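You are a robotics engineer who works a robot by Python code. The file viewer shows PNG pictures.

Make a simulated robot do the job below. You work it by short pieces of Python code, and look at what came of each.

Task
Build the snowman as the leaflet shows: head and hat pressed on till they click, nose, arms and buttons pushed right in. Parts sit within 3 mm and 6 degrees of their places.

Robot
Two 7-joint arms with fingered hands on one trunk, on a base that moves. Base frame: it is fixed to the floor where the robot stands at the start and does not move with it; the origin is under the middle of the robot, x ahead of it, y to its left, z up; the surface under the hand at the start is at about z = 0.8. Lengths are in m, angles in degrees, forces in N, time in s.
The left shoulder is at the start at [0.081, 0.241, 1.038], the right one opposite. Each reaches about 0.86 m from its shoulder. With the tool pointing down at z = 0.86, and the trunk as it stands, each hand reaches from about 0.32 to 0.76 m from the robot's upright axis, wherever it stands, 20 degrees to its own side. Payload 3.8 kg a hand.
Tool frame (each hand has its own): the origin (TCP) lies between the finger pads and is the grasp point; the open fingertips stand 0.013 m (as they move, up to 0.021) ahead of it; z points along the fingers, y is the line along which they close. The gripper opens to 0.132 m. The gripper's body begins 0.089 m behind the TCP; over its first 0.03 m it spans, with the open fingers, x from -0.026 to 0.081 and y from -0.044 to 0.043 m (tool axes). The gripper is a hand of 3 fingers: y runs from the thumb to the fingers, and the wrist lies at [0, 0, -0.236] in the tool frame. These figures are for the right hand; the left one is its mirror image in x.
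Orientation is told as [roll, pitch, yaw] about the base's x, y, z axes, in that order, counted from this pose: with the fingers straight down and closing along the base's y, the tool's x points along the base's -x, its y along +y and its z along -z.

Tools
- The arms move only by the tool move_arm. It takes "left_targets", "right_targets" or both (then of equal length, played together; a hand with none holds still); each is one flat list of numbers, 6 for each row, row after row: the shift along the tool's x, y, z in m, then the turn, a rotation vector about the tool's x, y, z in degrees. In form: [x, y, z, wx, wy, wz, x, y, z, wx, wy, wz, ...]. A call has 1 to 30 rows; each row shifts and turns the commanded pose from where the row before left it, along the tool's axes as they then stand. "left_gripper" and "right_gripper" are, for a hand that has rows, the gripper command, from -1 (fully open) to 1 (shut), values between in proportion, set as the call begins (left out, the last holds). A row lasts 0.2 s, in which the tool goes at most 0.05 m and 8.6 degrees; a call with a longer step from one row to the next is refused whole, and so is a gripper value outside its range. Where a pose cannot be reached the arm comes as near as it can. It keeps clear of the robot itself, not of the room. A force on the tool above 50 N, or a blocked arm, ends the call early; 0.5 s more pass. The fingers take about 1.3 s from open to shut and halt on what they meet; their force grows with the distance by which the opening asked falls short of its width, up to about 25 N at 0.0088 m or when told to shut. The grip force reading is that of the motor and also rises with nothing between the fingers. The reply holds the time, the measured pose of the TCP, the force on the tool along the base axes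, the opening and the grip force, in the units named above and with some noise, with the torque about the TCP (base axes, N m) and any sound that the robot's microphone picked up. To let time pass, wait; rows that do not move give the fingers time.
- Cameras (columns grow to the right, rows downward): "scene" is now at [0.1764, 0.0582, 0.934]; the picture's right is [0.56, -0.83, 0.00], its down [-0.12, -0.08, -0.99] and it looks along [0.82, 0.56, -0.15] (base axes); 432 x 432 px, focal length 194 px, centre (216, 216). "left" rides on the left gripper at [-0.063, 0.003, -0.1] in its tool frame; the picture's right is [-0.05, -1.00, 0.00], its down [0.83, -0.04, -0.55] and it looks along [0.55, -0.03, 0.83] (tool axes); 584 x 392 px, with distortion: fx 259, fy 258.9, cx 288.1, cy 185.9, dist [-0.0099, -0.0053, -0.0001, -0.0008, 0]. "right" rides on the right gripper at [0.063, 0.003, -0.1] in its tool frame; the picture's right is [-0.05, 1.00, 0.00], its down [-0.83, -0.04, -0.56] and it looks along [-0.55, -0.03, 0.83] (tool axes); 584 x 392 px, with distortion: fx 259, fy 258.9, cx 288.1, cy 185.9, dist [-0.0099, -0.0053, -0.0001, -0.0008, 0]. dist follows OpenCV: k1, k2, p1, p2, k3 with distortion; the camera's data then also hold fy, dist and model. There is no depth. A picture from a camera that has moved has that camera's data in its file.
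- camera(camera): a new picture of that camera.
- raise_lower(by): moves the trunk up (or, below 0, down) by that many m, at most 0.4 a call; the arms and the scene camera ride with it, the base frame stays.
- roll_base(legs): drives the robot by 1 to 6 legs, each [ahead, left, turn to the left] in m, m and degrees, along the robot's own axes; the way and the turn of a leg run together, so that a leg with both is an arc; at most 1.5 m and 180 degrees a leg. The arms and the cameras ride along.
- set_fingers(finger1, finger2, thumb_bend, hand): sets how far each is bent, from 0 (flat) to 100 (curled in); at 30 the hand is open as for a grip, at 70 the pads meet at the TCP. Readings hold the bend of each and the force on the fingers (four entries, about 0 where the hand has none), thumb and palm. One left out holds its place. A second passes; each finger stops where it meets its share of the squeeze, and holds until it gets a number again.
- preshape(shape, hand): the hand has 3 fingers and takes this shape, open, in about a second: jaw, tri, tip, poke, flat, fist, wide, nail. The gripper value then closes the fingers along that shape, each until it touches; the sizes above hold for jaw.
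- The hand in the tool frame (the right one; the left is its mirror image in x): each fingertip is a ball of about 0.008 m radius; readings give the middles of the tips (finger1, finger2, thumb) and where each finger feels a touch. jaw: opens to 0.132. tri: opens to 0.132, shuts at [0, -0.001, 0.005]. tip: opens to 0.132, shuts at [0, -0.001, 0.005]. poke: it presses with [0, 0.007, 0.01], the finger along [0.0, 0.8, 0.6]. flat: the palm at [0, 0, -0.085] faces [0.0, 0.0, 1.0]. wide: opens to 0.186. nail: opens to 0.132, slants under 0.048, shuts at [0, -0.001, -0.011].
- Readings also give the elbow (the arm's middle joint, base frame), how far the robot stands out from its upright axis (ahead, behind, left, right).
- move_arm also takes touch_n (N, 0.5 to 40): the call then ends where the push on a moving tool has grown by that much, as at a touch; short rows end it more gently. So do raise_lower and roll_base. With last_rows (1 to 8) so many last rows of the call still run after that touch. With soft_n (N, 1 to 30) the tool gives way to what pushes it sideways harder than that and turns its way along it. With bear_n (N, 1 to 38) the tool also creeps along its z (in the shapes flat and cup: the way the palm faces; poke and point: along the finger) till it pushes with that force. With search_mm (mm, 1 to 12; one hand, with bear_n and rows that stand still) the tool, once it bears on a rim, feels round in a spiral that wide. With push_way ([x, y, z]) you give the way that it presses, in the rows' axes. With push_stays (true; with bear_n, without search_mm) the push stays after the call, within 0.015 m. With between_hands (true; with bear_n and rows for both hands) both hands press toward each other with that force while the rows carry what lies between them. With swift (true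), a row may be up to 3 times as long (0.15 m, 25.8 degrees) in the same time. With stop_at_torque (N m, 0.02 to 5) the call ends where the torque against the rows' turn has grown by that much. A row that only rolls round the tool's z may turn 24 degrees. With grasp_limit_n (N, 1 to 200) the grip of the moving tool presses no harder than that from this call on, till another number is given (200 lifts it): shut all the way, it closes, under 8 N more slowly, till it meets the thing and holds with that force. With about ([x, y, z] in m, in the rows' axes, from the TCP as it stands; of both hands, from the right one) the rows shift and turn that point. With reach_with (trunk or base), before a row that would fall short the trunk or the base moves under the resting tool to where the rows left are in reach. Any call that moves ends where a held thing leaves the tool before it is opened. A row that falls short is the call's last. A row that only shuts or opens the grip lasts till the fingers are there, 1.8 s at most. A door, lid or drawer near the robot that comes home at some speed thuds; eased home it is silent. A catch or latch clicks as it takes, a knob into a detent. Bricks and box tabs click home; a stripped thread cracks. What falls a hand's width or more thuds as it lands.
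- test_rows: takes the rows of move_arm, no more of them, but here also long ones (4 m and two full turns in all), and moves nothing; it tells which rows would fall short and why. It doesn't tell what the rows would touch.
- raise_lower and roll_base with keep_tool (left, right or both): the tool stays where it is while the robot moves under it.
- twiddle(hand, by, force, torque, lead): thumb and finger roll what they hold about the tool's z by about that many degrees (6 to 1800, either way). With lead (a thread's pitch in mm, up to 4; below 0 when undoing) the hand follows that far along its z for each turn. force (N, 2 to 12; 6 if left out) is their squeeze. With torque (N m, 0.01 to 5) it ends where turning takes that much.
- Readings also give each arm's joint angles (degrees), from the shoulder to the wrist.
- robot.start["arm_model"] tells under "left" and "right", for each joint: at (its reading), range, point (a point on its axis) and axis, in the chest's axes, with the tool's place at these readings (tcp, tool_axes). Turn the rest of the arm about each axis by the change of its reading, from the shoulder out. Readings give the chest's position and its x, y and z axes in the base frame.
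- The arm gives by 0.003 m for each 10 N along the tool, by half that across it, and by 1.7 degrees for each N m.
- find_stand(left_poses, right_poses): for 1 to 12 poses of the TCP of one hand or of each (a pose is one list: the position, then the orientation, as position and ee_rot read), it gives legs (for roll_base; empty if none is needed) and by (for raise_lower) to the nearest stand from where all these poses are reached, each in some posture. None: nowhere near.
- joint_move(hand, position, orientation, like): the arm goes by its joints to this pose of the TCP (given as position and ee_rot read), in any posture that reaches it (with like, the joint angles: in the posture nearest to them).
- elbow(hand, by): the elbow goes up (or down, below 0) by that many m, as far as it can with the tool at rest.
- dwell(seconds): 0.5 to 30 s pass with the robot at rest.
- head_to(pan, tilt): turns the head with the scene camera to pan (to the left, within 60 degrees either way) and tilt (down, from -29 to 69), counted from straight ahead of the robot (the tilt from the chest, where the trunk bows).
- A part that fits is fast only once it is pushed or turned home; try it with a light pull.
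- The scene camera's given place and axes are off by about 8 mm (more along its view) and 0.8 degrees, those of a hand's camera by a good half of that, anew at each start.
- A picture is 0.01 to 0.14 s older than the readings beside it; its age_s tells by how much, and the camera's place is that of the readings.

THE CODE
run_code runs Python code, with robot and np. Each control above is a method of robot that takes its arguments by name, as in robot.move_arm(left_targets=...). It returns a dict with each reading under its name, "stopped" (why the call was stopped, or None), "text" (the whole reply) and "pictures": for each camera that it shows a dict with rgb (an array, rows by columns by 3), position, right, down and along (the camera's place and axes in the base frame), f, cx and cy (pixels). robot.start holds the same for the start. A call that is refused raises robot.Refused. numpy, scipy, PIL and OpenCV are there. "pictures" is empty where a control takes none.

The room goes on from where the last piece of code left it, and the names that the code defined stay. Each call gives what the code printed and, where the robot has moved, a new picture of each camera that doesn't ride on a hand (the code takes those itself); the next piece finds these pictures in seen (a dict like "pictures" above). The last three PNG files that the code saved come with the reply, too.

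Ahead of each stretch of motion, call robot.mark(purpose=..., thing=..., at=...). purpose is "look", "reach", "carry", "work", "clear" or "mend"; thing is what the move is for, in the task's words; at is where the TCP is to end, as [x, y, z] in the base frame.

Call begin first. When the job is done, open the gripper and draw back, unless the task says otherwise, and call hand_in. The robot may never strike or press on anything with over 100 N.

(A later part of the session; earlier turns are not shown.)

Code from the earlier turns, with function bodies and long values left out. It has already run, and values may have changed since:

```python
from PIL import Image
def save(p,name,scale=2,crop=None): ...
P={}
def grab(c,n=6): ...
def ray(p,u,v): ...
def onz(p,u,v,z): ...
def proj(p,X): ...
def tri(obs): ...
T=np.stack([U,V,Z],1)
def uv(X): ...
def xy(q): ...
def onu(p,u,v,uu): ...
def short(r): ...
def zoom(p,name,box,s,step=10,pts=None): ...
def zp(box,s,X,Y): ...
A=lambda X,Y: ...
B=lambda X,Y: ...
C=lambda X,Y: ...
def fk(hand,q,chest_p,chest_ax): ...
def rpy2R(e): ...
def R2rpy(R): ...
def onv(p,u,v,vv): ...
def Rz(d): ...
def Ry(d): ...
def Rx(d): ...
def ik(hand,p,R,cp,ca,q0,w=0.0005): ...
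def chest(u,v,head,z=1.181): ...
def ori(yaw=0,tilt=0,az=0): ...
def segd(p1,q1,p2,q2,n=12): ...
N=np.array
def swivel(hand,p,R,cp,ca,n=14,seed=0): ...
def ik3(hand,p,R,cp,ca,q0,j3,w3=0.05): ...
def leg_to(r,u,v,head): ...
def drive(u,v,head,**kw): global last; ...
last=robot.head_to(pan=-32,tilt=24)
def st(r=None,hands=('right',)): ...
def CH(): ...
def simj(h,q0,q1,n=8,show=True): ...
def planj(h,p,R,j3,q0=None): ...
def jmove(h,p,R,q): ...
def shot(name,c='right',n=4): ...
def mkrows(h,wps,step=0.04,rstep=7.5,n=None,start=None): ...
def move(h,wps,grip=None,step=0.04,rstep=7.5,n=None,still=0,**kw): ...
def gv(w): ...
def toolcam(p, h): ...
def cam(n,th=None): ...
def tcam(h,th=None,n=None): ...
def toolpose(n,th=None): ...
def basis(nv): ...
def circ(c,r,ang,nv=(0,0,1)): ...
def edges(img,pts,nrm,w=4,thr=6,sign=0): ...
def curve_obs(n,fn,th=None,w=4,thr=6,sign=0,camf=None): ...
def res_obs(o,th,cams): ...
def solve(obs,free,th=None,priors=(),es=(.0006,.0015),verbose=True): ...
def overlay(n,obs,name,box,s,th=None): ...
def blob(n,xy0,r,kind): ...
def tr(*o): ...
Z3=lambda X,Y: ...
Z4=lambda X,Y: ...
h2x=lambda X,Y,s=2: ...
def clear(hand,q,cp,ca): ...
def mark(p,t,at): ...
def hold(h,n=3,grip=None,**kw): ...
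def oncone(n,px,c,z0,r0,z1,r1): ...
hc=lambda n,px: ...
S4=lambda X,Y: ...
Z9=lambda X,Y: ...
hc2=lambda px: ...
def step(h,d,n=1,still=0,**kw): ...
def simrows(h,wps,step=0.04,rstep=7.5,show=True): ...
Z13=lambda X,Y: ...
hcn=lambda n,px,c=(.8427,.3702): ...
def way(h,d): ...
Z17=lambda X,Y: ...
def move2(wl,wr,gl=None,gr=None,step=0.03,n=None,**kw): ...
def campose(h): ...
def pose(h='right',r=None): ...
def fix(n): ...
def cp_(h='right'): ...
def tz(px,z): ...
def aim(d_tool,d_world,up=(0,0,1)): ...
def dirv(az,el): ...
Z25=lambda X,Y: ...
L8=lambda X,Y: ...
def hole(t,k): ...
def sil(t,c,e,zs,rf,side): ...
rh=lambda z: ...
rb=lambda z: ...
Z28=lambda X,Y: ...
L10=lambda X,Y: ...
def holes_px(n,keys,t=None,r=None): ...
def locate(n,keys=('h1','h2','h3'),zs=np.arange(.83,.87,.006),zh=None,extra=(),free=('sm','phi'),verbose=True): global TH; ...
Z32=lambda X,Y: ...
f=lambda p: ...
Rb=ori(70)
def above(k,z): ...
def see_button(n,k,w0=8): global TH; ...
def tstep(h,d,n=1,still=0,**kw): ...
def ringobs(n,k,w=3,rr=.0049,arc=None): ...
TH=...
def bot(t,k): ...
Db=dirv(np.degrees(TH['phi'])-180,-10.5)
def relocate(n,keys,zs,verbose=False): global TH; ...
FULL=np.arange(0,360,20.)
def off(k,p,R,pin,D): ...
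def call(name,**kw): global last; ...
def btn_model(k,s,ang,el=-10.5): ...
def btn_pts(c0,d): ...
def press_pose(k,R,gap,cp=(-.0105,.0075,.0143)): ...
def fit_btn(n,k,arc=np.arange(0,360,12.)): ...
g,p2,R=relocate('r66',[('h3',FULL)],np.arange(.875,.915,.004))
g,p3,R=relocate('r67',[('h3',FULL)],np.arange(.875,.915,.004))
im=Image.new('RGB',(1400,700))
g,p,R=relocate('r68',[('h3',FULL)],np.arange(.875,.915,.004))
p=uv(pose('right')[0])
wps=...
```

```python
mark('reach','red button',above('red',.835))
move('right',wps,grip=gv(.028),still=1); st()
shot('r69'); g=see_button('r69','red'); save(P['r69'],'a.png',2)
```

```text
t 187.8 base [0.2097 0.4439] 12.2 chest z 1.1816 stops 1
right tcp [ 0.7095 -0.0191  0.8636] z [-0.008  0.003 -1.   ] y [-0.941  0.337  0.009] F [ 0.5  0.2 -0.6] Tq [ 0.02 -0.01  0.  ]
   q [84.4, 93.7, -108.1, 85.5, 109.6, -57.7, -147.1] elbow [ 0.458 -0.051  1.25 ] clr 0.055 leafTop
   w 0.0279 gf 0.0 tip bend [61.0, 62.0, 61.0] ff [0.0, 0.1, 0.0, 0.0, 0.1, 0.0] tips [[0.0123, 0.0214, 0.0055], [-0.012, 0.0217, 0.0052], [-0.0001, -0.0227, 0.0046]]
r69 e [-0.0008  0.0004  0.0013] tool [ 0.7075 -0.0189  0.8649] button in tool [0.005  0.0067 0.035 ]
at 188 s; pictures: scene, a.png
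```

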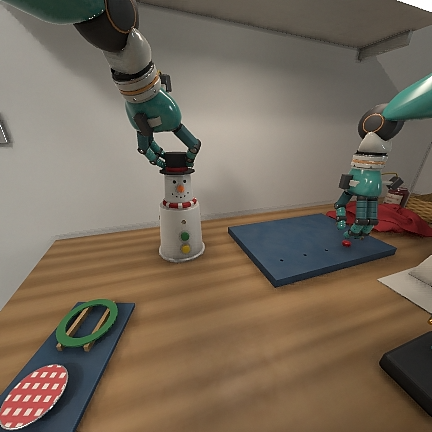

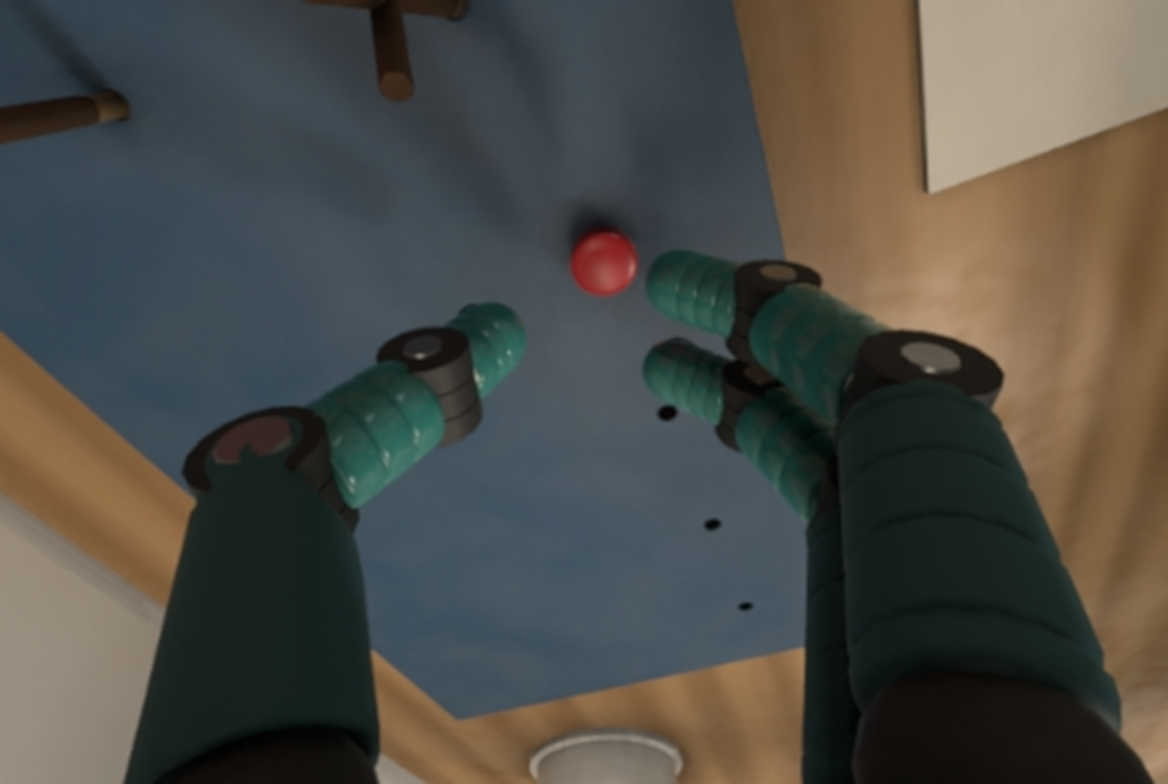

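```python
a=above('red',.8378)
move('right',[(a+N([0,0,.012]),Rb),(a,Rb)],n=3,still=1); st()
shot('r70'); g=see_button('r70','red',5); save(P['r70'],'a.png',5,(220,100,380,230))
```

```text
t 188.8 base [0.2096 0.4439] 12.2 chest z 1.1819 stops 1
right tcp [ 0.7048 -0.0224  0.8369] z [ 0.002  0.001 -1.   ] y [-0.942  0.335 -0.002] F [ 0.2 -0.2  0.8] Tq [-0.05 -0.01  0.02]
   q [83.3, 91.9, -112.1, 84.9, 110.5, -52.2, -147.6] elbow [ 0.462 -0.051  1.246] clr 0.038 leafTop
   w 0.0279 gf 0.0 tip bend [61.0, 62.0, 61.0] ff [0.1, 0.0, 0.0, 0.0, 0.0, 0.0] tips [[0.0123, 0.0214, 0.0055], [-0.012, 0.0217, 0.0052], [-0.0001, -0.0227, 0.0046]]
r70 e [-0.0001 -0.0003  0.0016] tool [ 0.7019 -0.0241  0.8397] button in tool [-0.0018  0.0036  0.0097]
at 189 s; pictures: scene, a.png
```

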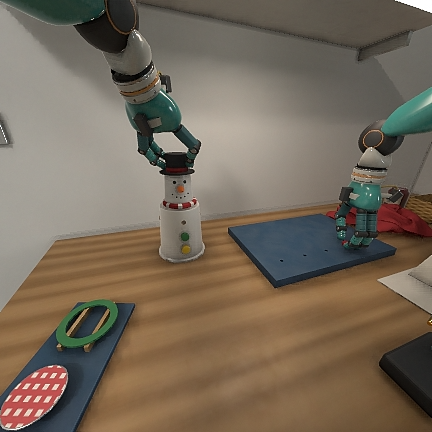

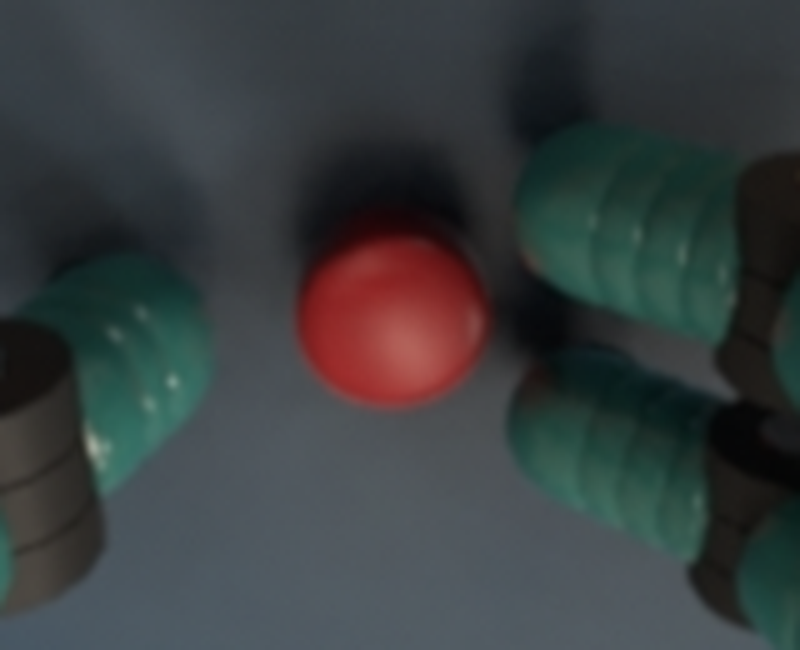

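```python
tstep('right',[-.0013,.0012,.0038],still=2,bear_n=2); st()
hold('right',1,grip=1,grasp_limit_n=10); hold('right',2); st()
shot('r71'); save(P['r71'],'a.png',5,(220,100,380,230))
ff=last['right_finger forces']
if min(ff[0],ff[1],ff[4])>1:
    mark('carry','red button',hole(TH,'h3')-Db*.015)
    step('right',[0,0,.028],n=4); st()
    shot('r72'); zoom(P['r72'],'b.png',(260,120,340,200),11,pts=proj(tcam('right'),btn_pts(N([.0005,.003,.005]),[0,-.03,1])))
```

```text
[ move_arm ] right_mean force : [-0.96 -1.04  5.46]
   [ move_arm ] right_touch : [[0.012, 0.0209, 0.0145], [-0.0115, 0.021, 0.0136], [0.0001, -0.0242, 0.0143]]
t 189.6 base [0.2096 0.4439] 12.2 chest z 1.1819 stops 1
right tcp [ 0.703  -0.0207  0.8348] z [ 0.002  0.001 -1.   ] y [-0.942  0.335 -0.002] F [ 0.1 -1.9  4.5] Tq [-0.02  0.08  0.01]
   q [83.0, 91.7, -112.0, 85.0, 110.2, -51.9, -147.2] elbow [ 0.462 -0.05   1.244] clr 0.037 leafTop
   w 0.0282 gf 0.1 tip bend [62.0, 62.0, 61.0] ff [1.8, 1.3, 0.0, 0.1, 1.2, 0.0] tips [[0.0123, 0.0214, 0.0055], [-0.012, 0.0217, 0.0052], [-0.0001, -0.0227, 0.0046]]
   [ move_arm ] right_mean force : [-0.23 -0.41  3.88]
   [ move_arm ] right_touch : [[0.0128, 0.0155, 0.014], None, [0.0002, -0.0186, 0.014]]
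   [ move_arm ] right_mean force : [ 0.24 -0.47  3.46]
   [ move_arm ] right_touch : [[0.009, 0.0113, 0.0076], [-0.0052, 0.0068, 0.0061], [0.0004, -0.0058, 0.0045]]
t 191.2 base [0.2096 0.4439] 12.2 chest z 1.1819 stops 1
right tcp [ 0.7038 -0.0214  0.8348] z [ 0.006  0.002 -1.   ] y [-0.941  0.337 -0.005] F [-1.3  0.   3.8] Tq [-0.01  0.    0.04]
   q [83.0, 91.7, -112.0, 85.2, 110.1, -51.7, -147.0] elbow [ 0.462 -0.05   1.244] clr 0.037 leafTop
   w 0.0093 gf 9.7 tip bend [66.0, 69.0, 67.0] ff [6.4, 3.0, 0.0, 0.0, 8.2, 0.1] tips [[0.0123, 0.0133, 0.0059], [-0.012, 0.0107, 0.0055], [0.0009, -0.0117, 0.0035]]
   [ move_arm ] right_touch : [[0.0079, 0.0103, 0.0064], [-0.0057, 0.007, 0.0051], [0.0015, -0.0062, 0.0035]]
t 192.4 base [0.2096 0.4439] 12.2 chest z 1.1819 stops 1
right tcp [ 0.7058 -0.0198  0.8601] z [ 0.  0. -1.] y [-0.941  0.337  0.   ] F [-0.3 -0.7  0.3] Tq [-0.01  0.   -0.01]
   q [85.5, 94.2, -110.4, 86.9, 109.1, -55.9, -146.4] elbow [ 0.453 -0.055  1.255] clr 0.052 leafTop
   w 0.0094 gf 10.1 tip bend [66.0, 69.0, 68.0] ff [5.2, 3.5, 0.0, 0.0, 8.3, 0.0] tips [[0.0123, 0.0133, 0.0059], [-0.0119, 0.0098, 0.0045], [0.0009, -0.0117, 0.0035]]
at 192 s; pictures: scene, a.png, b.png
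```

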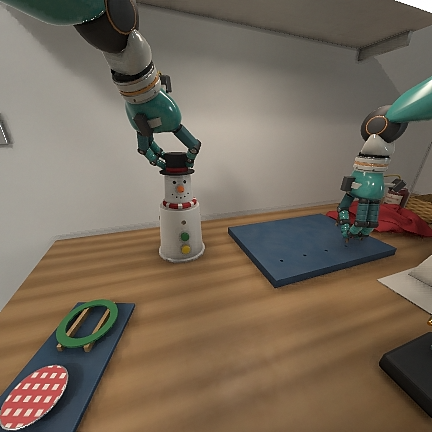

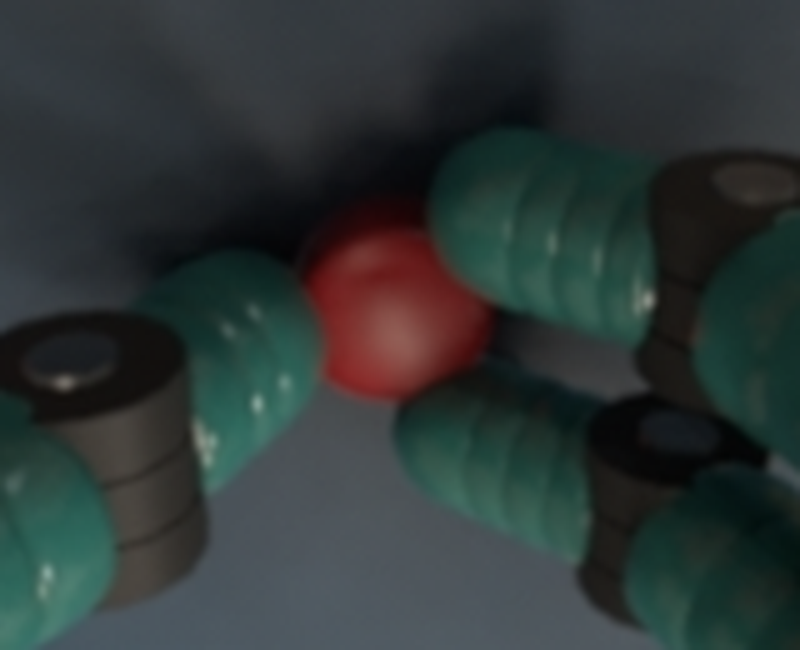

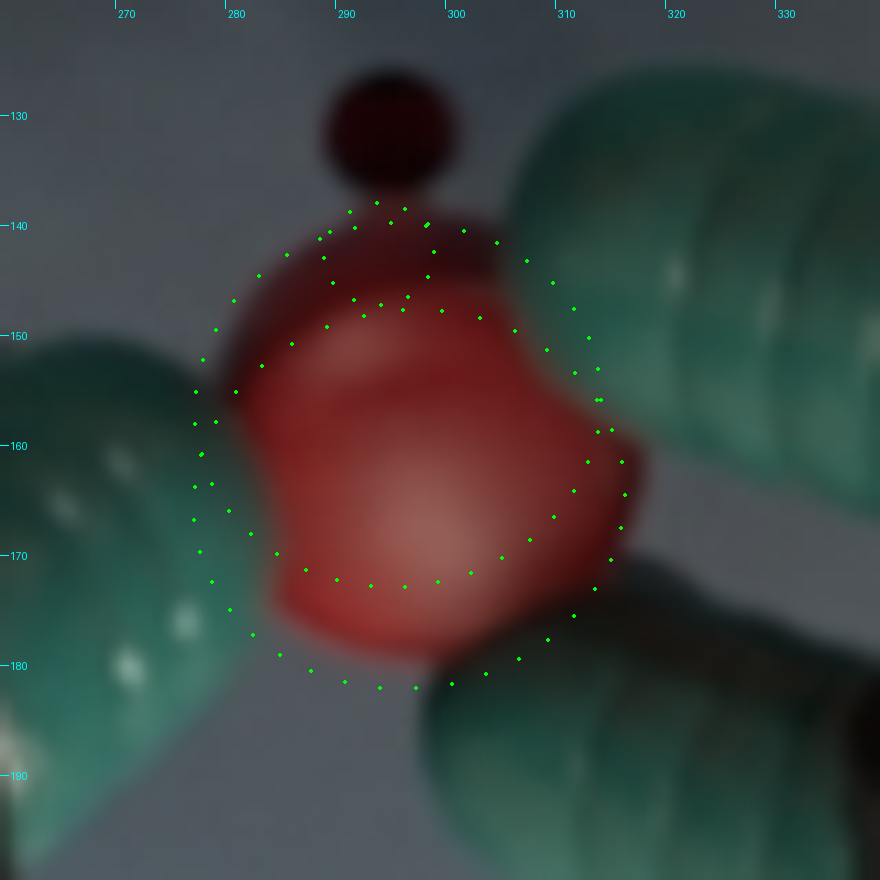

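```python
db=N([0,-.035,1]); pinb=N([.0012,.0031,.0322]); RI=aim(db,Db)
tgt=hole(TH,'h3')-Db*.016-(T.T@RI)@pinb
wps=[([.703,.01,.895],Rb),([.701,.13,.915],ori(85,15,0)),([.712,.27,.925],ori(128,54,0)),(tgt-Db*.012,RI),(tgt,RI)]
print(simrows('right',wps)); print('left cam',cam('l22')['position'])
```

```text
[0.702 0.041 0.903] [  92.   98. -108.  101.  100.  -59. -134.] 0.0 0.0 0.073 leafTop
   [0.701 0.123 0.914] [  95.   97. -106.  117.   83.  -54. -119.] 0.0 0.0 0.085 leafTop
   [0.703 0.171 0.919] [  94.   93. -105.  127.   62.  -57. -107.] 0.0 0.0 0.1 leafTop
   [0.705 0.208 0.922] [  93.   87. -105.  134.   44.  -64.  -99.] 0.0 0.0 0.106 leafTop
   [0.707 0.24  0.924] [  90.   80. -107.  138.   27.  -72.  -96.] 0.0 0.0 0.102 leafTop
   [0.712 0.27  0.925] [  87.   74. -109.  139.   12.  -80.  -97.] 0.0 0.0 0.082 gun
   [0.717 0.299 0.924] [  89.   62. -112.  135.   10.  -92. -104.] 0.0 0.0 0.084 gun
   [0.722 0.326 0.92 ] [  90.   51. -116.  130.    9. -101. -111.] 0.0 0.0 0.086 gun
   [0.729 0.352 0.914] [  91.   42. -120.  124.    7. -107. -119.] 0.0 0.0 0.089 gun
   [0.749 0.374 0.905] [  92.   35. -125.  116.    6. -107. -126.] 0.0 0.0 0.098 gun
(0.072, 'leafTop')
left cam [0.8269 0.3804 1.1281]
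at 192 s; pictures: none, as the robot has not moved
```

```python
move('right',wps,still=1); st()
shot('r73'); save(P['r73'],'a.png',2)
g,p,R=relocate('r73',[('h3',FULL)],np.arange(.865,.915,.004))
off('h3',p,R,pinb,Db)
overlay('r73',g,'b.png',(200,0,380,200),5)
```

```text
[ move_arm ] right_touch : [[0.0077, 0.0096, 0.004], [-0.0061, 0.007, 0.0051], [0.0013, -0.006, 0.0042]]
t 197.0 base [0.2096 0.4439] 12.2 chest z 1.1817 stops 1
right tcp [0.7509 0.3747 0.9048] z [ 0.981 -0.066 -0.182] y [-0.065 -0.998  0.012] F [0.1 0.7 1.5] Tq [0.01 0.01 0.02]
   q [92.6, 34.2, -125.7, 115.3, 7.2, -106.9, -124.6] elbow [0.61  0.219 1.172] clr 0.1 gun
   w 0.0094 gf 9.8 tip bend [67.0, 70.0, 68.0] ff [6.8, 3.4, 0.0, 0.1, 7.8, 0.0] tips [[0.0123, 0.0133, 0.0059], [-0.0121, 0.0084, 0.0042], [0.0009, -0.0117, 0.0035]]
r73 e [ 0.0004 -0.0016  0.0005] tool [0.7484 0.3718 0.9045]
pin end: along -0.0164 across [-0.0002 -0.0028 -0.0006]
at 197 s; pictures: scene, a.png, b.png
```

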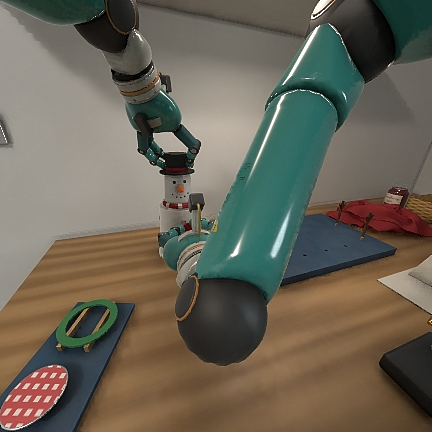

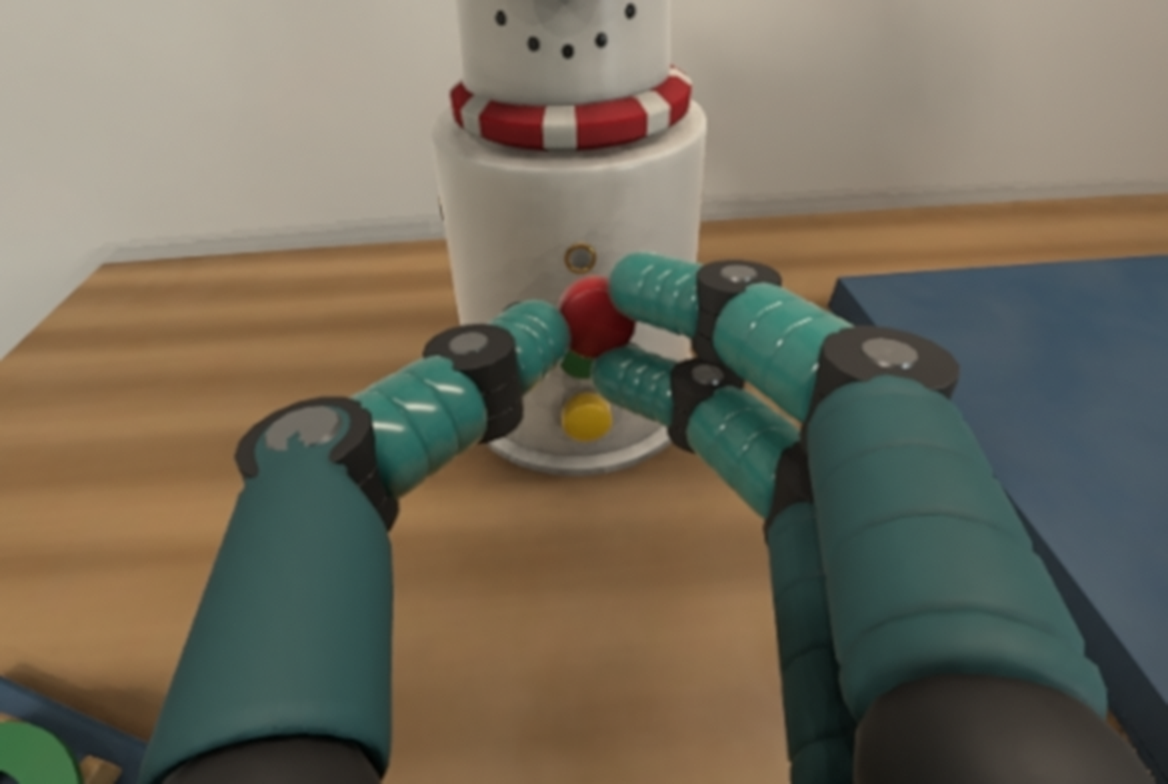

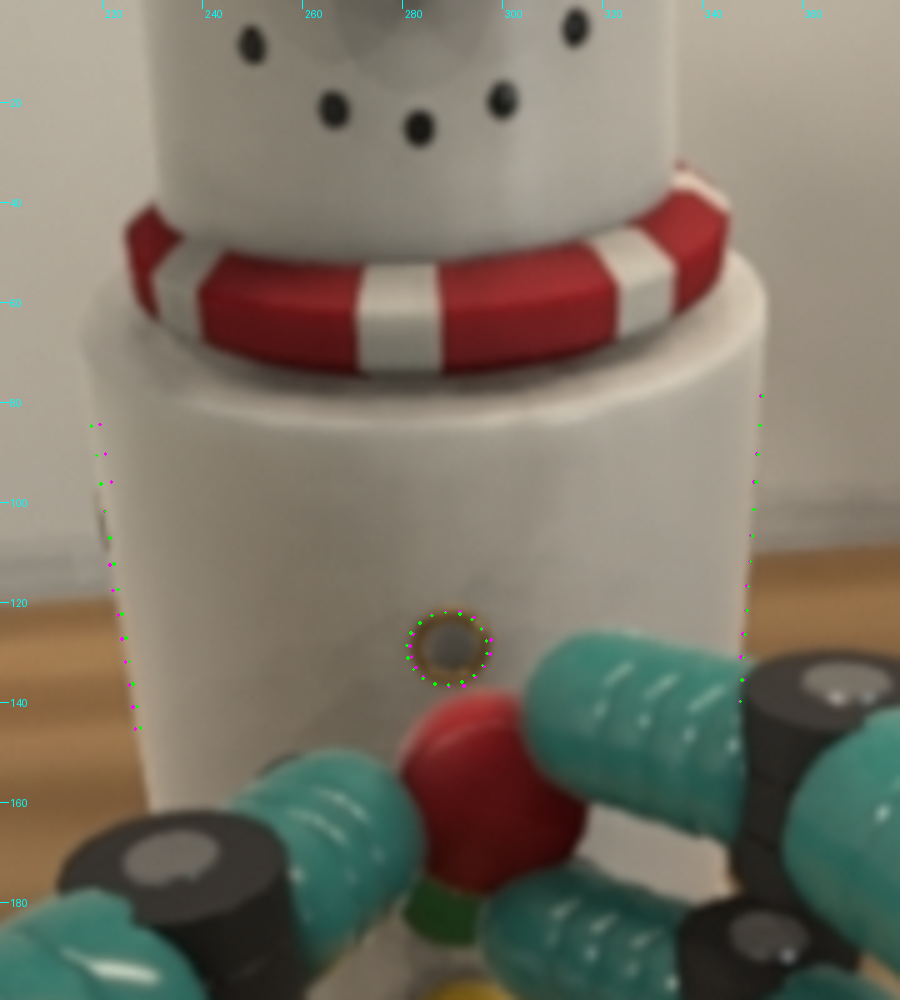

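```python
im=Image.new('RGB',(1440,720))
for i,n in enumerate(['r72','r73']):
    zoom(P[n],'a.png',(270,125,330,185),12,pts=proj(tcam('right'),btn_pts(N([.0015,.004,.0058]),db))); im.paste(Image.open('a.png'),(720*i,0))
im.save('a.png')
shot('l23','left'); p,R=toolpose('r73')
zoom(P['l23'],'b.png',(290,240,390,340),9,pts=proj(cam('l23'),p+btn_pts(N([.0015,.004,.0058]),db)@R.T))
```

```text
at 197 s; pictures: a.png, b.png
```

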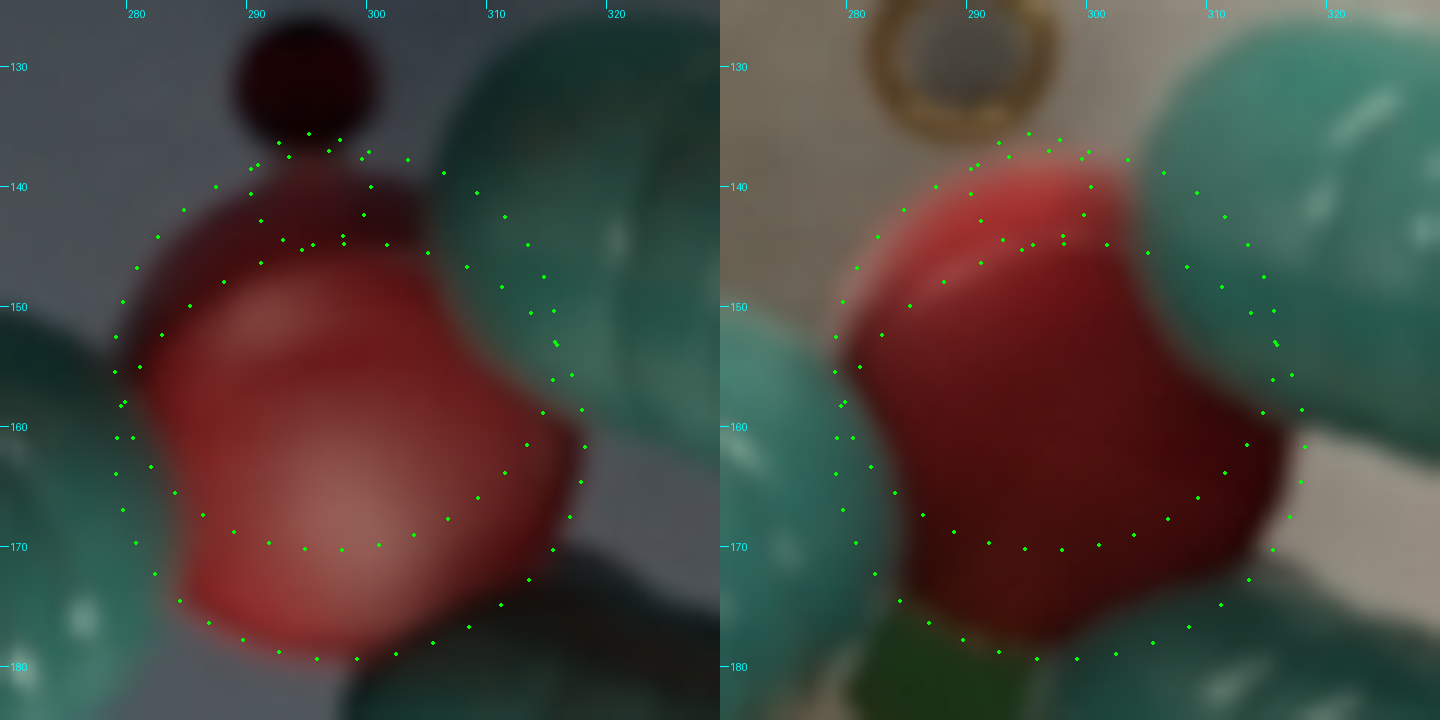

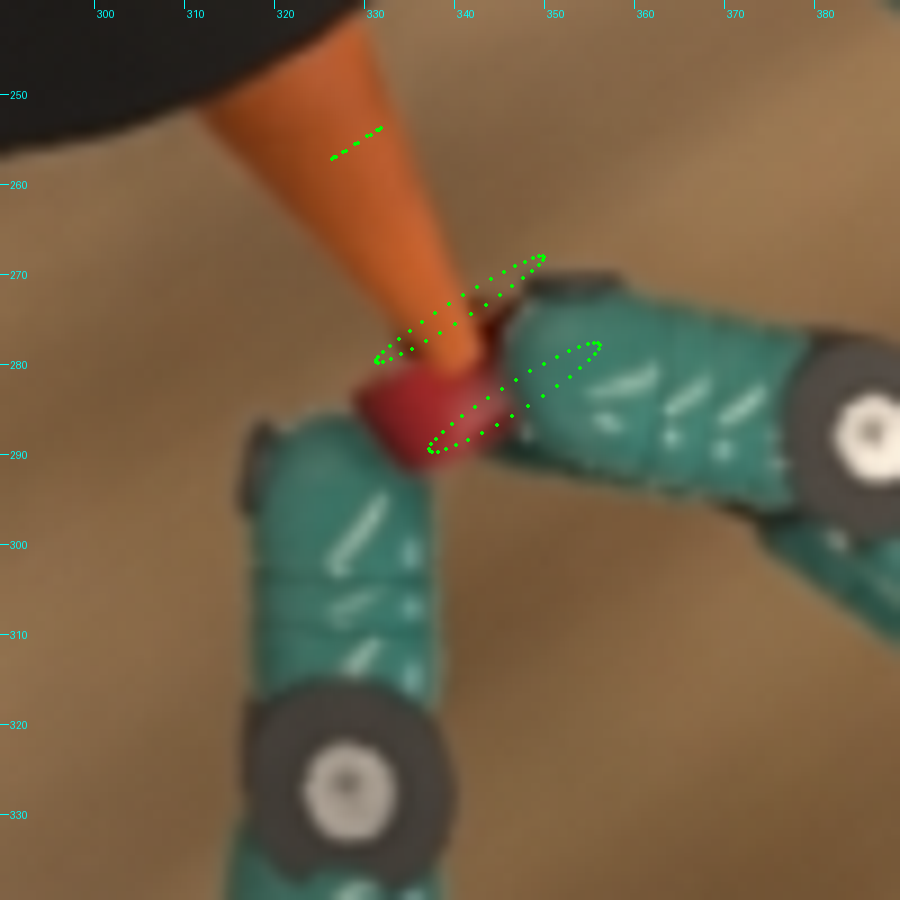

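```python
pinb=N([.0013,.0028,.0322])
step('right',Db*.0145+N([0,.0021,.0005]),n=2,still=1); st()
shot('r74'); g,p,R=relocate('r74',[('h3',np.arange(0,360,20.))],np.arange(.875,.915,.004))
off('h3',p,R,pinb,Db)
zoom(P['r74'],'a.png',(260,110,340,200),10,pts=np.r_[proj(tcam('right'),btn_pts(N([.0016,.0037,.0058]),db)[72:]),proj(cam('r74'),g[0]['fn'](TH,None,0))])
overlay('r74',g,'b.png',(200,0,380,200),5)
```

```text
[ move_arm ] right_touch : [[0.0075, 0.0092, 0.0053], [-0.0063, 0.007, 0.0057], [-0.0001, -0.0058, 0.0043]]
t 198.0 base [0.2096 0.4439] 12.2 chest z 1.1817 stops 1
right tcp [0.765  0.3766 0.9035] z [ 0.981 -0.066 -0.184] y [-0.065 -0.998  0.011] F [0.1 0.2 0.3] Tq [-0.02 -0.    0.  ]
   q [92.8, 34.3, -125.6, 112.6, 7.2, -104.0, -125.0] elbow [0.608 0.218 1.176] clr 0.1 table
   w 0.0093 gf 9.7 tip bend [67.0, 70.0, 68.0] ff [7.9, 3.5, 0.1, 0.0, 8.5, 0.1] tips [[0.0117, 0.0128, 0.0041], [-0.0121, 0.0084, 0.0042], [0.0009, -0.0117, 0.0035]]
r74 e [-0.0005 -0.0014  0.0002] tool [0.7628 0.3735 0.9019]
pin end: along -0.0017 across [-0.0001 -0.0004 -0.0005]
at 198 s; pictures: scene, a.png, b.png
```

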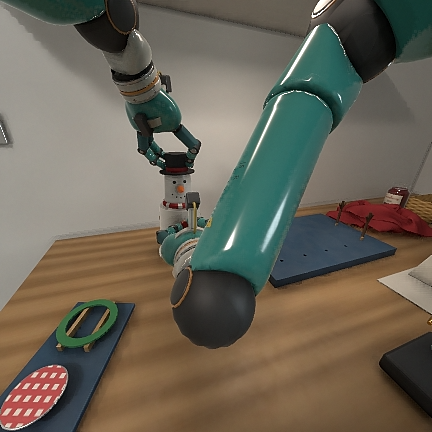

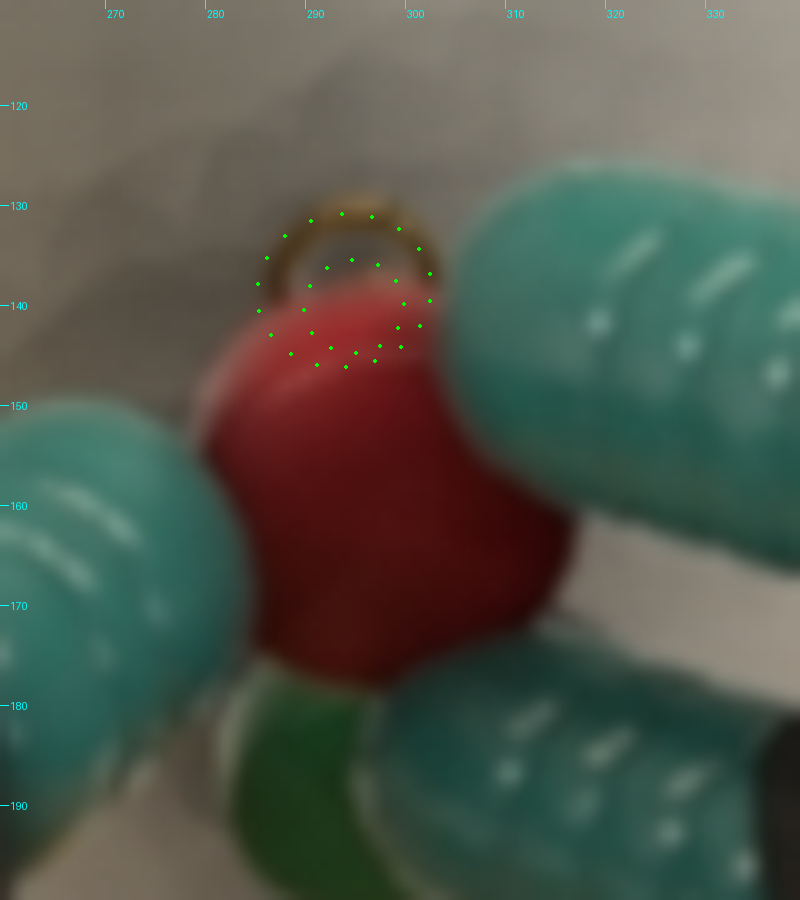

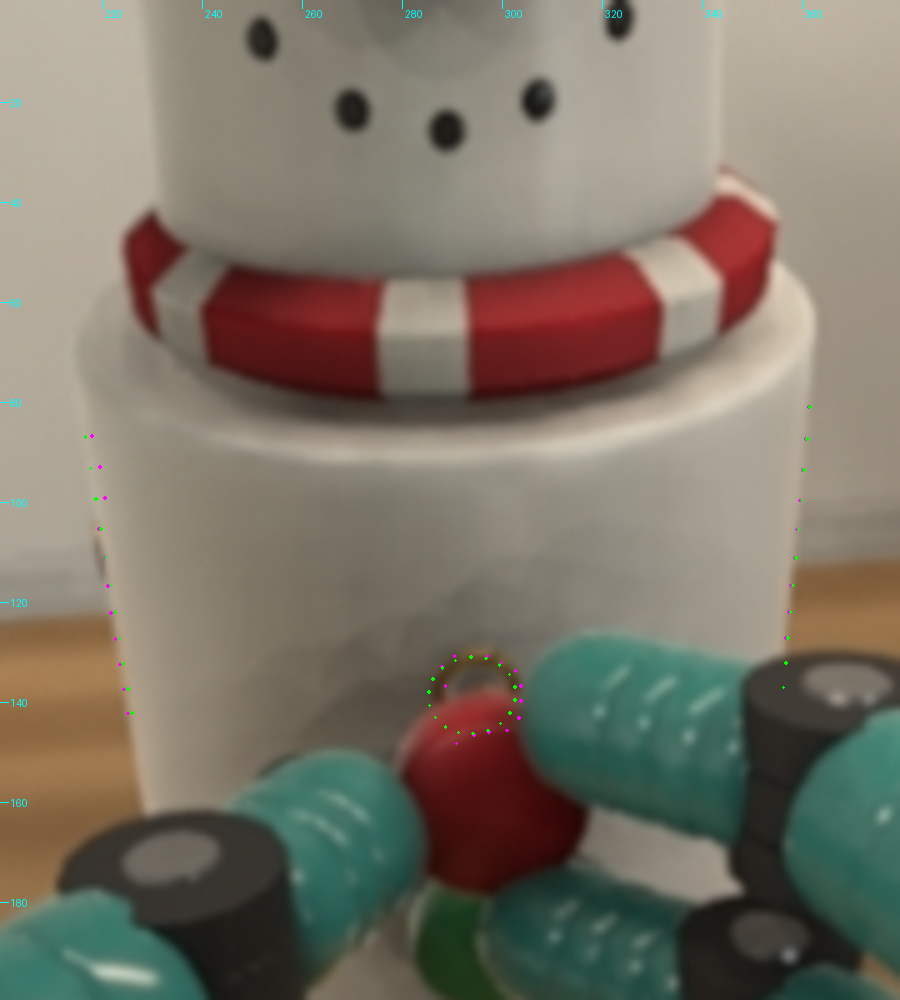

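```python
mark('work','red button',hole(TH,'h3')-Db*.014)
R=pose('right')[1]
rows=[np.r_[R.T@xy(Db*.0005+N([.0002,.0006,.0014])),0,0,0]]+[np.r_[R.T@xy(Db*.003),0,0,0]]*7
r=call('move_arm',right_targets=[float(x) for x in np.ravel(rows)],touch_n=4); st()
shot('r75'); p,R=toolpose('r75'); off('h3',p,R,pinb,Db)
zoom(P['r75'],'a.png',(240,90,360,210),7)
```

```text
STOPPED move_arm : stopped in row 8 (right hand): the force on the tool changed by as much as was asked; the commanded pose now lies on the row's line, as far along as the tool go
   [ move_arm ] right_touch : [[0.0098, 0.0099, 0.0057], [-0.0058, 0.0065, 0.0053], [0.0003, -0.006, 0.0039]]
t 200.4 base [0.2096 0.4439] 12.2 chest z 1.1817 stops 1
right tcp [0.7842 0.375  0.8986] z [ 0.981 -0.064 -0.184] y [-0.064 -0.998  0.011] F [-0.7  0.3  0.2] Tq [ 0.01 -0.01  0.  ]
   q [92.8, 34.6, -125.7, 109.0, 6.9, -100.2, -125.4] elbow [0.612 0.213 1.176] clr 0.097 table
   w 0.0095 gf 9.4 tip bend [67.0, 70.0, 68.0] ff [8.6, 4.0, 0.1, 0.1, 8.6, 0.0] tips [[0.0123, 0.0145, 0.0041], [-0.0121, 0.0084, 0.0042], [0.0009, -0.0117, 0.0035]]
pin end: along 0.0182 across [-0.0001  0.0011 -0.0008]
at 200 s; pictures: scene, a.png
```

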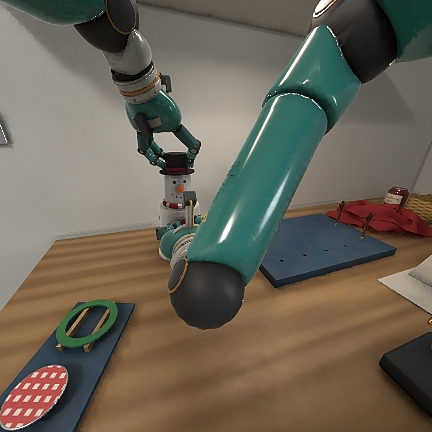

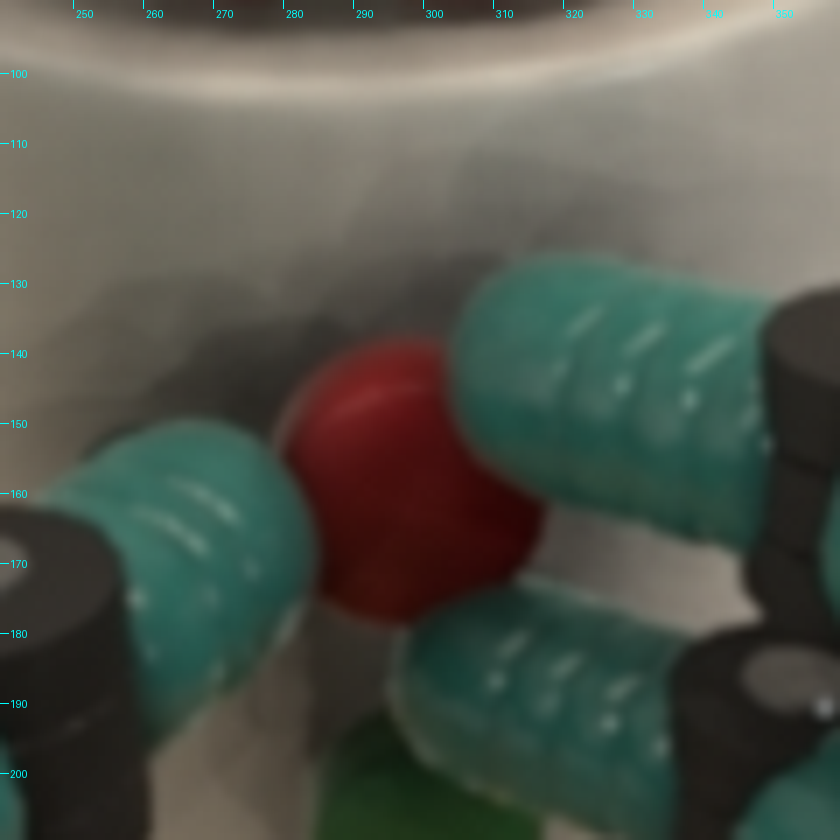

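```python
r=step('right',Db*.002,n=1,still=3,bear_n=7,push_way=way('right',Db)); st()
hold('right',1,grip=gv(.026))
shot('r76'); save(P['r76'],'b.png',2)
p,R=toolpose('r76'); print(p)
zoom(P['r76'],'a.png',(240,90,360,210),7,pts=np.r_[proj(cam('r76'),btn_model('h3',.009,np.arange(0,360,15.))),proj(cam('r76'),btn_model('h2',.009,np.arange(0,360,15.)))])
```

```text
[ move_arm ] right_mean force : [-7.51 -1.16  0.64]
   [ move_arm ] right_touch : [[0.0121, 0.0111, 0.008], [-0.0062, 0.0075, 0.0053], [0.0002, -0.0045, 0.0043]]
t 201.3 base [0.2096 0.4439] 12.2 chest z 1.1817 stops 1
right tcp [0.7849 0.3768 0.8978] z [ 0.981 -0.07  -0.182] y [-0.069 -0.998  0.011] F [-7.1 -1.3  1.2] Tq [ 0.02 -0.05 -0.12]
   q [92.7, 34.5, -125.6, 108.6, 7.0, -100.1, -125.5] elbow [0.607 0.217 1.174] clr 0.096 table
   w 0.0095 gf 10.3 tip bend [67.0, 69.0, 68.0] ff [13.6, 4.1, 0.1, 0.0, 8.3, 0.1] tips [[0.0123, 0.0145, 0.0041], [-0.0121, 0.0103, 0.0046], [0.0009, -0.0117, 0.0035]]
   [ move_arm ] right_mean force : [-1.02  0.15 -0.34]
[0.784  0.3752 0.8974]
at 203 s; pictures: scene, b.png, a.png
```

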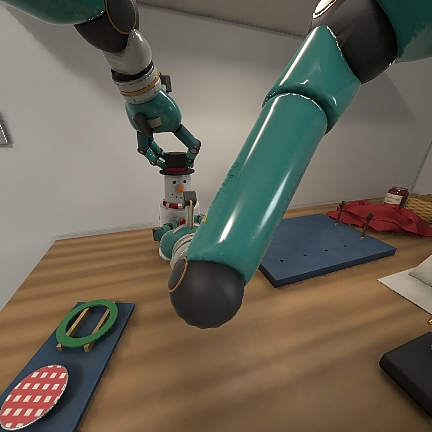

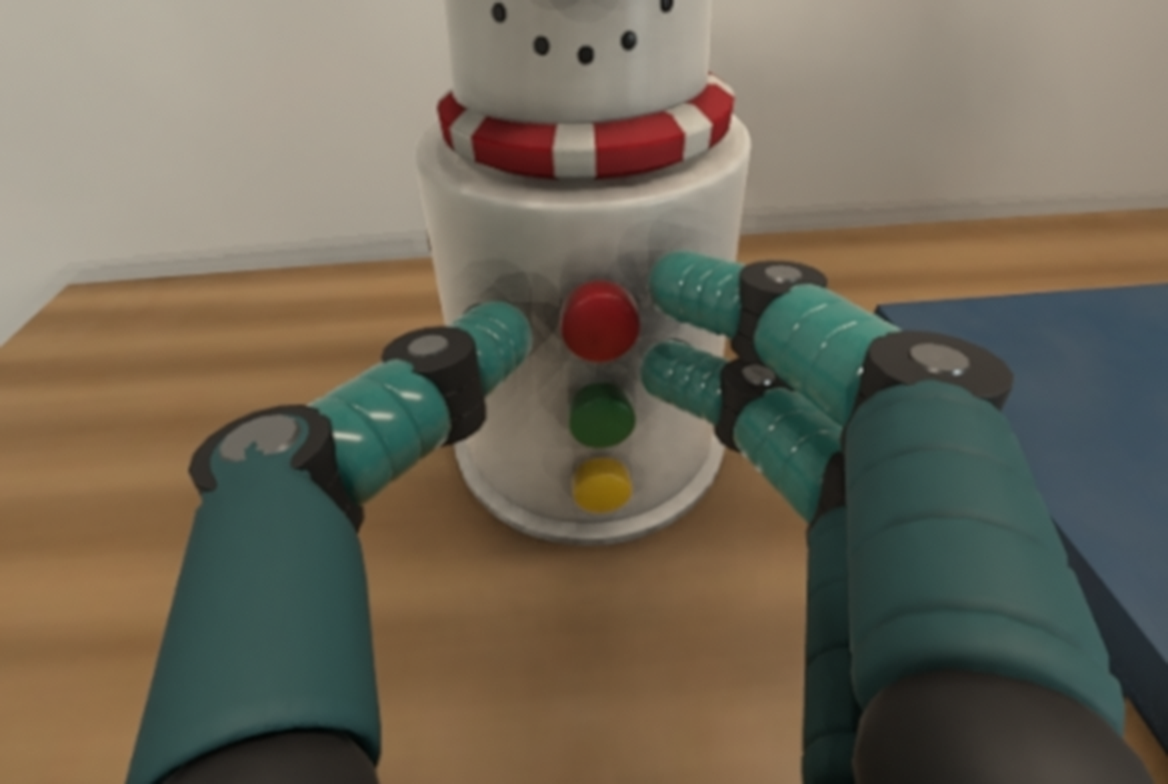

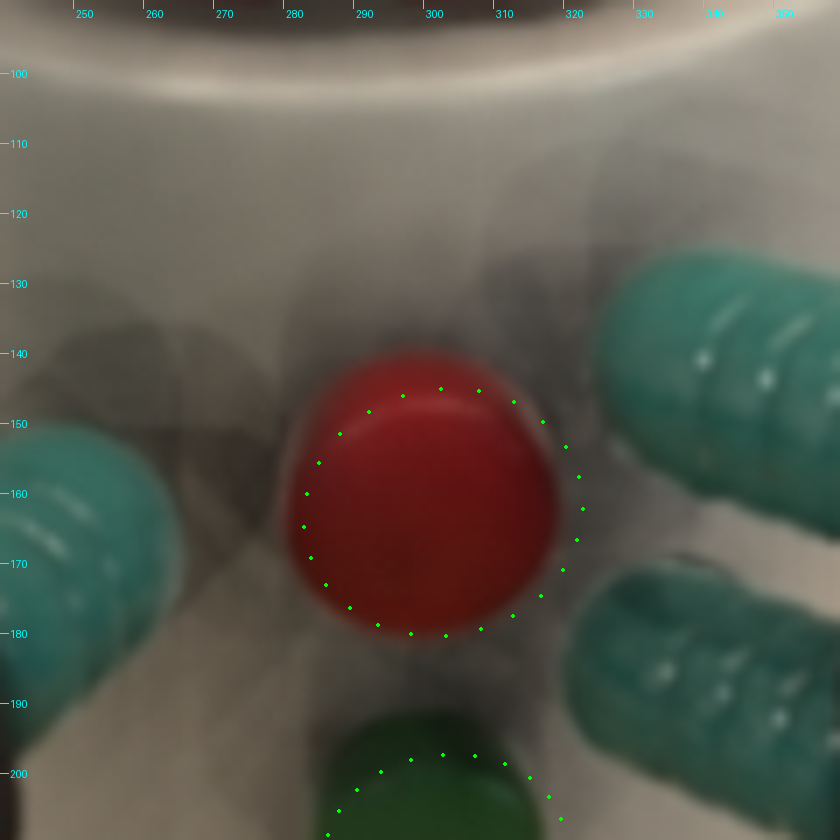

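```python
TH['e_r76']=np.zeros(6)
for w in (6,3,2.5):
    g=[curve_obs('r76',lambda t,c,e,k=k:btn_model(k,.009,np.arange(0,360,15.)+e),w=w,thr=4) for k in ('h1','h2')]+[curve_obs('r76',lambda t,c,e,s=s:sil(t,c,e,np.arange(.89,.915,.003),rb,s),w=w,thr=3) for s in (1,-1)]
    TH=solve(g,['e_r76'],es=(.0015,.0008),verbose=False)
fix('r76'); print(TH['e_r76'],[fit_btn('r76',k) for k in ('h1','h2','h3')])
for n in P:
    c=cam(n); d=N([.844,.3677,.9])-c['position']; px=proj(c,[.844,.3677,.9])[0]
    vis=d@c['along']>0 and -30<px[0]<610 and -30<px[1]<420
    d2=N([.709,-.09,.86])-c['position']; px2=proj(c,[.709,-.09,.86])[0]; vis2=d2@c['along']>0 and 0<px2[0]<584 and 0<px2[1]<392
    print(n,c['position'].round(2),('SM az %.0f d %.2f'%(np.degrees(np.arctan2(-d[1],-d[0])),np.linalg.norm(d)),px.round(0)) if vis else '',('TW %.2f'%np.linalg.norm(d2),px2.round(0)) if vis2 else '')
```

```text
[-0.0016 -0.0013  0.0017  0.0003  0.0002 -0.0006] [array([ 0.0088,  0.0001, -0.    ]), array([ 0.0089,  0.0001, -0.0002]), array([ 0.0086, -0.    , -0.0002])]
scene [ 0.18 -0.02  0.94] ('SM az -150 d 0.77', array([146., 199.])) ('TW 0.54', array([279., 221.]))
Traceback (most recent call last):
  File "code139", line 7, in <module>
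    c=cam(n); d=N([.844,.3677,.9])-c['position']; px=proj(c,[.844,.3677,.9])[0]
  File "code22", line 9, in cam
    m=th['m_'+p['cam']]; e=th.get('e_'+n,np.zeros(6))
              ~^^^^^^^
KeyError: 'cam'
at 203 s; pictures: none, as the robot has not moved
```

```python
for n in P:
    if 'cam' not in P[n]: continue
    c=cam(n); d=N([.844,.3677,.9])-c['position']; px=proj(c,[.844,.3677,.9])[0]
    vis=d@c['along']>0 and -30<px[0]<610 and -30<px[1]<420 and abs(abs(np.degrees(np.arctan2(-d[1],-d[0])))-180)>25
    d2=N([.709,-.09,.86])-c['position']; px2=proj(c,[.709,-.09,.86])[0]; vis2=d2@c['along']>0 and 0<px2[0]<584 and 0<px2[1]<392 and np.linalg.norm(d2)<.45
    if vis or vis2: print(n,c['position'].round(2),('SM az %.0f d %.2f'%(np.degrees(np.arctan2(-d[1],-d[0])),np.linalg.norm(d)),px.round(0)) if vis else '',('TW %.2f'%np.linalg.norm(d2),px2.round(0)) if vis2 else '')
print([k for k in TH if not k.startswith('e_')])
```

```text
scene [ 0.18 -0.02  0.94] ('SM az -150 d 0.77', array([146., 199.])) 
l0 [0.49 0.18 1.27] ('SM az -152 d 0.54', array([134., -22.])) 
r2 [0.51 0.53 1.39] ('SM az 154 d 0.62', array([190., 179.])) 
r4 [0.69 0.17 1.03] ('SM az -128 d 0.28', array([561., 246.])) 
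r6 [0.69 0.18 0.94]  ('TW 0.28', array([137., 176.]))
r9 [0.77 0.04 1.03] ('SM az -102 d 0.36', array([499., 335.])) 
r10 [0.77 0.03 0.96] ('SM az -102 d 0.35', array([552., 416.])) 
r13 [0.71 0.07 1.  ]  ('TW 0.21', array([94., 89.]))
l3 [0.71 0.53 1.23] ('SM az 131 d 0.39', array([326.,  60.])) 
l4 [0.81 0.39 1.17] ('SM az 144 d 0.27', array([283., 168.])) 
l5 [0.83 0.38 1.13] ('SM az 141 d 0.23', array([283., 185.])) 
l6 [0.83 0.38 1.13] ('SM az 136 d 0.23', array([285., 191.])) 
l7 [0.83 0.38 1.13] ('SM az 136 d 0.23', array([285., 191.])) 
l8 [0.83 0.38 1.13] ('SM az 142 d 0.23', array([284., 194.])) 
l9 [0.83 0.38 1.13] ('SM az 142 d 0.23', array([284., 194.])) 
l10 [0.83 0.38 1.13] ('SM az 141 d 0.23', array([285., 193.])) 
l11 [0.83 0.38 1.13] ('SM az 141 d 0.23', array([284., 193.])) 
l12 [0.83 0.38 1.13] ('SM az 141 d 0.23', array([284., 193.])) 
l13 [0.83 0.38 1.13] ('SM az 141 d 0.23', array([284., 193.])) 
l14 [0.83 0.38 1.13] ('SM az 141 d 0.23', array([285., 194.])) 
l15 [0.83 0.38 1.13] ('SM az 141 d 0.23', array([284., 193.])) 
l16 [0.83 0.38 1.13] ('SM az 142 d 0.23', array([284., 193.])) 
l17 [0.83 0.38 1.13] ('SM az 141 d 0.23', array([284., 193.])) 
l18 [0.83 0.38 1.13] ('SM az 141 d 0.23', array([285., 193.])) 
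l19 [0.83 0.38 1.13] ('SM az 141 d 0.23', array([285., 193.])) 
l20 [0.83 0.38 1.13] ('SM az 139 d 0.23', array([285., 194.])) 
l21 [0.83 0.38 1.13] ('SM az 143 d 0.23', array([285., 195.])) 
l22 [0.83 0.38 1.13] ('SM az 143 d 0.23', array([285., 195.])) 
r70 [ 0.68 -0.08  0.94]  ('TW 0.09', array([175.,  26.]))
r71 [ 0.68 -0.08  0.94]  ('TW 0.08', array([164.,  15.]))
r72 [ 0.68 -0.08  0.96]  ('TW 0.11', array([194.,  10.]))
l23 [0.83 0.38 1.13] ('SM az 140 d 0.23', array([288., 194.])) 
['m_right', 'm_left', 'm_scene', 'green', 'yellow', 'red', 'nosetip', 'padFL', 'padBL', 'h1', 'h2', 'h3', 'scarf', 'scarf_r', 'btop', 'btop_r', 'ring', 'ring_ri', 'htop', 'htop_r', 'hbot_r', 'hh', 'hb', 'b2', 'hat', 'hat_r', 'brim_r', 'brim_z', 'ht', 'h2d', 'x14', 'x15', 'br', 'cr', 'y14', 'y15', 'yt', 'yr', 'ht3', 'sm', 'phi', 'rim_r', 'bt', 'ring_r', 'hb3', 'hb_r']
at 203 s; pictures: none, as the robot has not moved
```

```python
def panel(items,name,cols=3,size=(480,480)):
    rows=(len(items)+cols-1)//cols; im=Image.new('RGB',(size[0]*cols,size[1]*rows))
    for i,(n,box,pts) in enumerate(items):
        s=max(1,min(size[0]//(box[2]-box[0]),size[1]//(box[3]-box[1])))
        zoom(P[n],'t.png',box,s,step=10 if s>4 else 20,pts=pts); im.paste(Image.open('t.png'),(size[0]*(i%cols),size[1]*(i//cols)))
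    im.save(name)
def armhole(s,z=.903):
    a=TH['phi']-s*np.pi/2; return TH['sm']+N([rb(z)*np.cos(a),rb(z)*np.sin(a),z])
print(armhole(1),armhole(-1))
for n in P:
    if 'cam' not in P[n]: continue
    c=cam(n)
    for s in (1,-1):
        h=armhole(s); d=c['position']-h; nv=(h-TH['sm'])*N([1,1,0]); nv/=np.linalg.norm(nv)
        px=proj(c,h)[0]; ca=d@nv/np.linalg.norm(d)
        if -d@c['along']>0 and ca>.1 and 0<px[0]<P[n]['rgb'].shape[1] and 0<px[1]<P[n]['rgb'].shape[0]+10: print(n,s,px.round(0),round(ca,2),round(np.linalg.norm(d),2))
```

```text
[0.8451 0.4151 0.9024] [0.8428 0.3204 0.9024]
scene -1 [158. 199.] 0.48 0.74
l0 -1 [202.  48.] 0.29 0.52
r2 1 [211. 183.] 0.18 0.61
r4 -1 [501. 250.] 0.61 0.25
r9 -1 [478. 321.] 0.9 0.32
l3 1 [296.  76.] 0.3 0.37
at 203 s; pictures: none, as the robot has not moved
```

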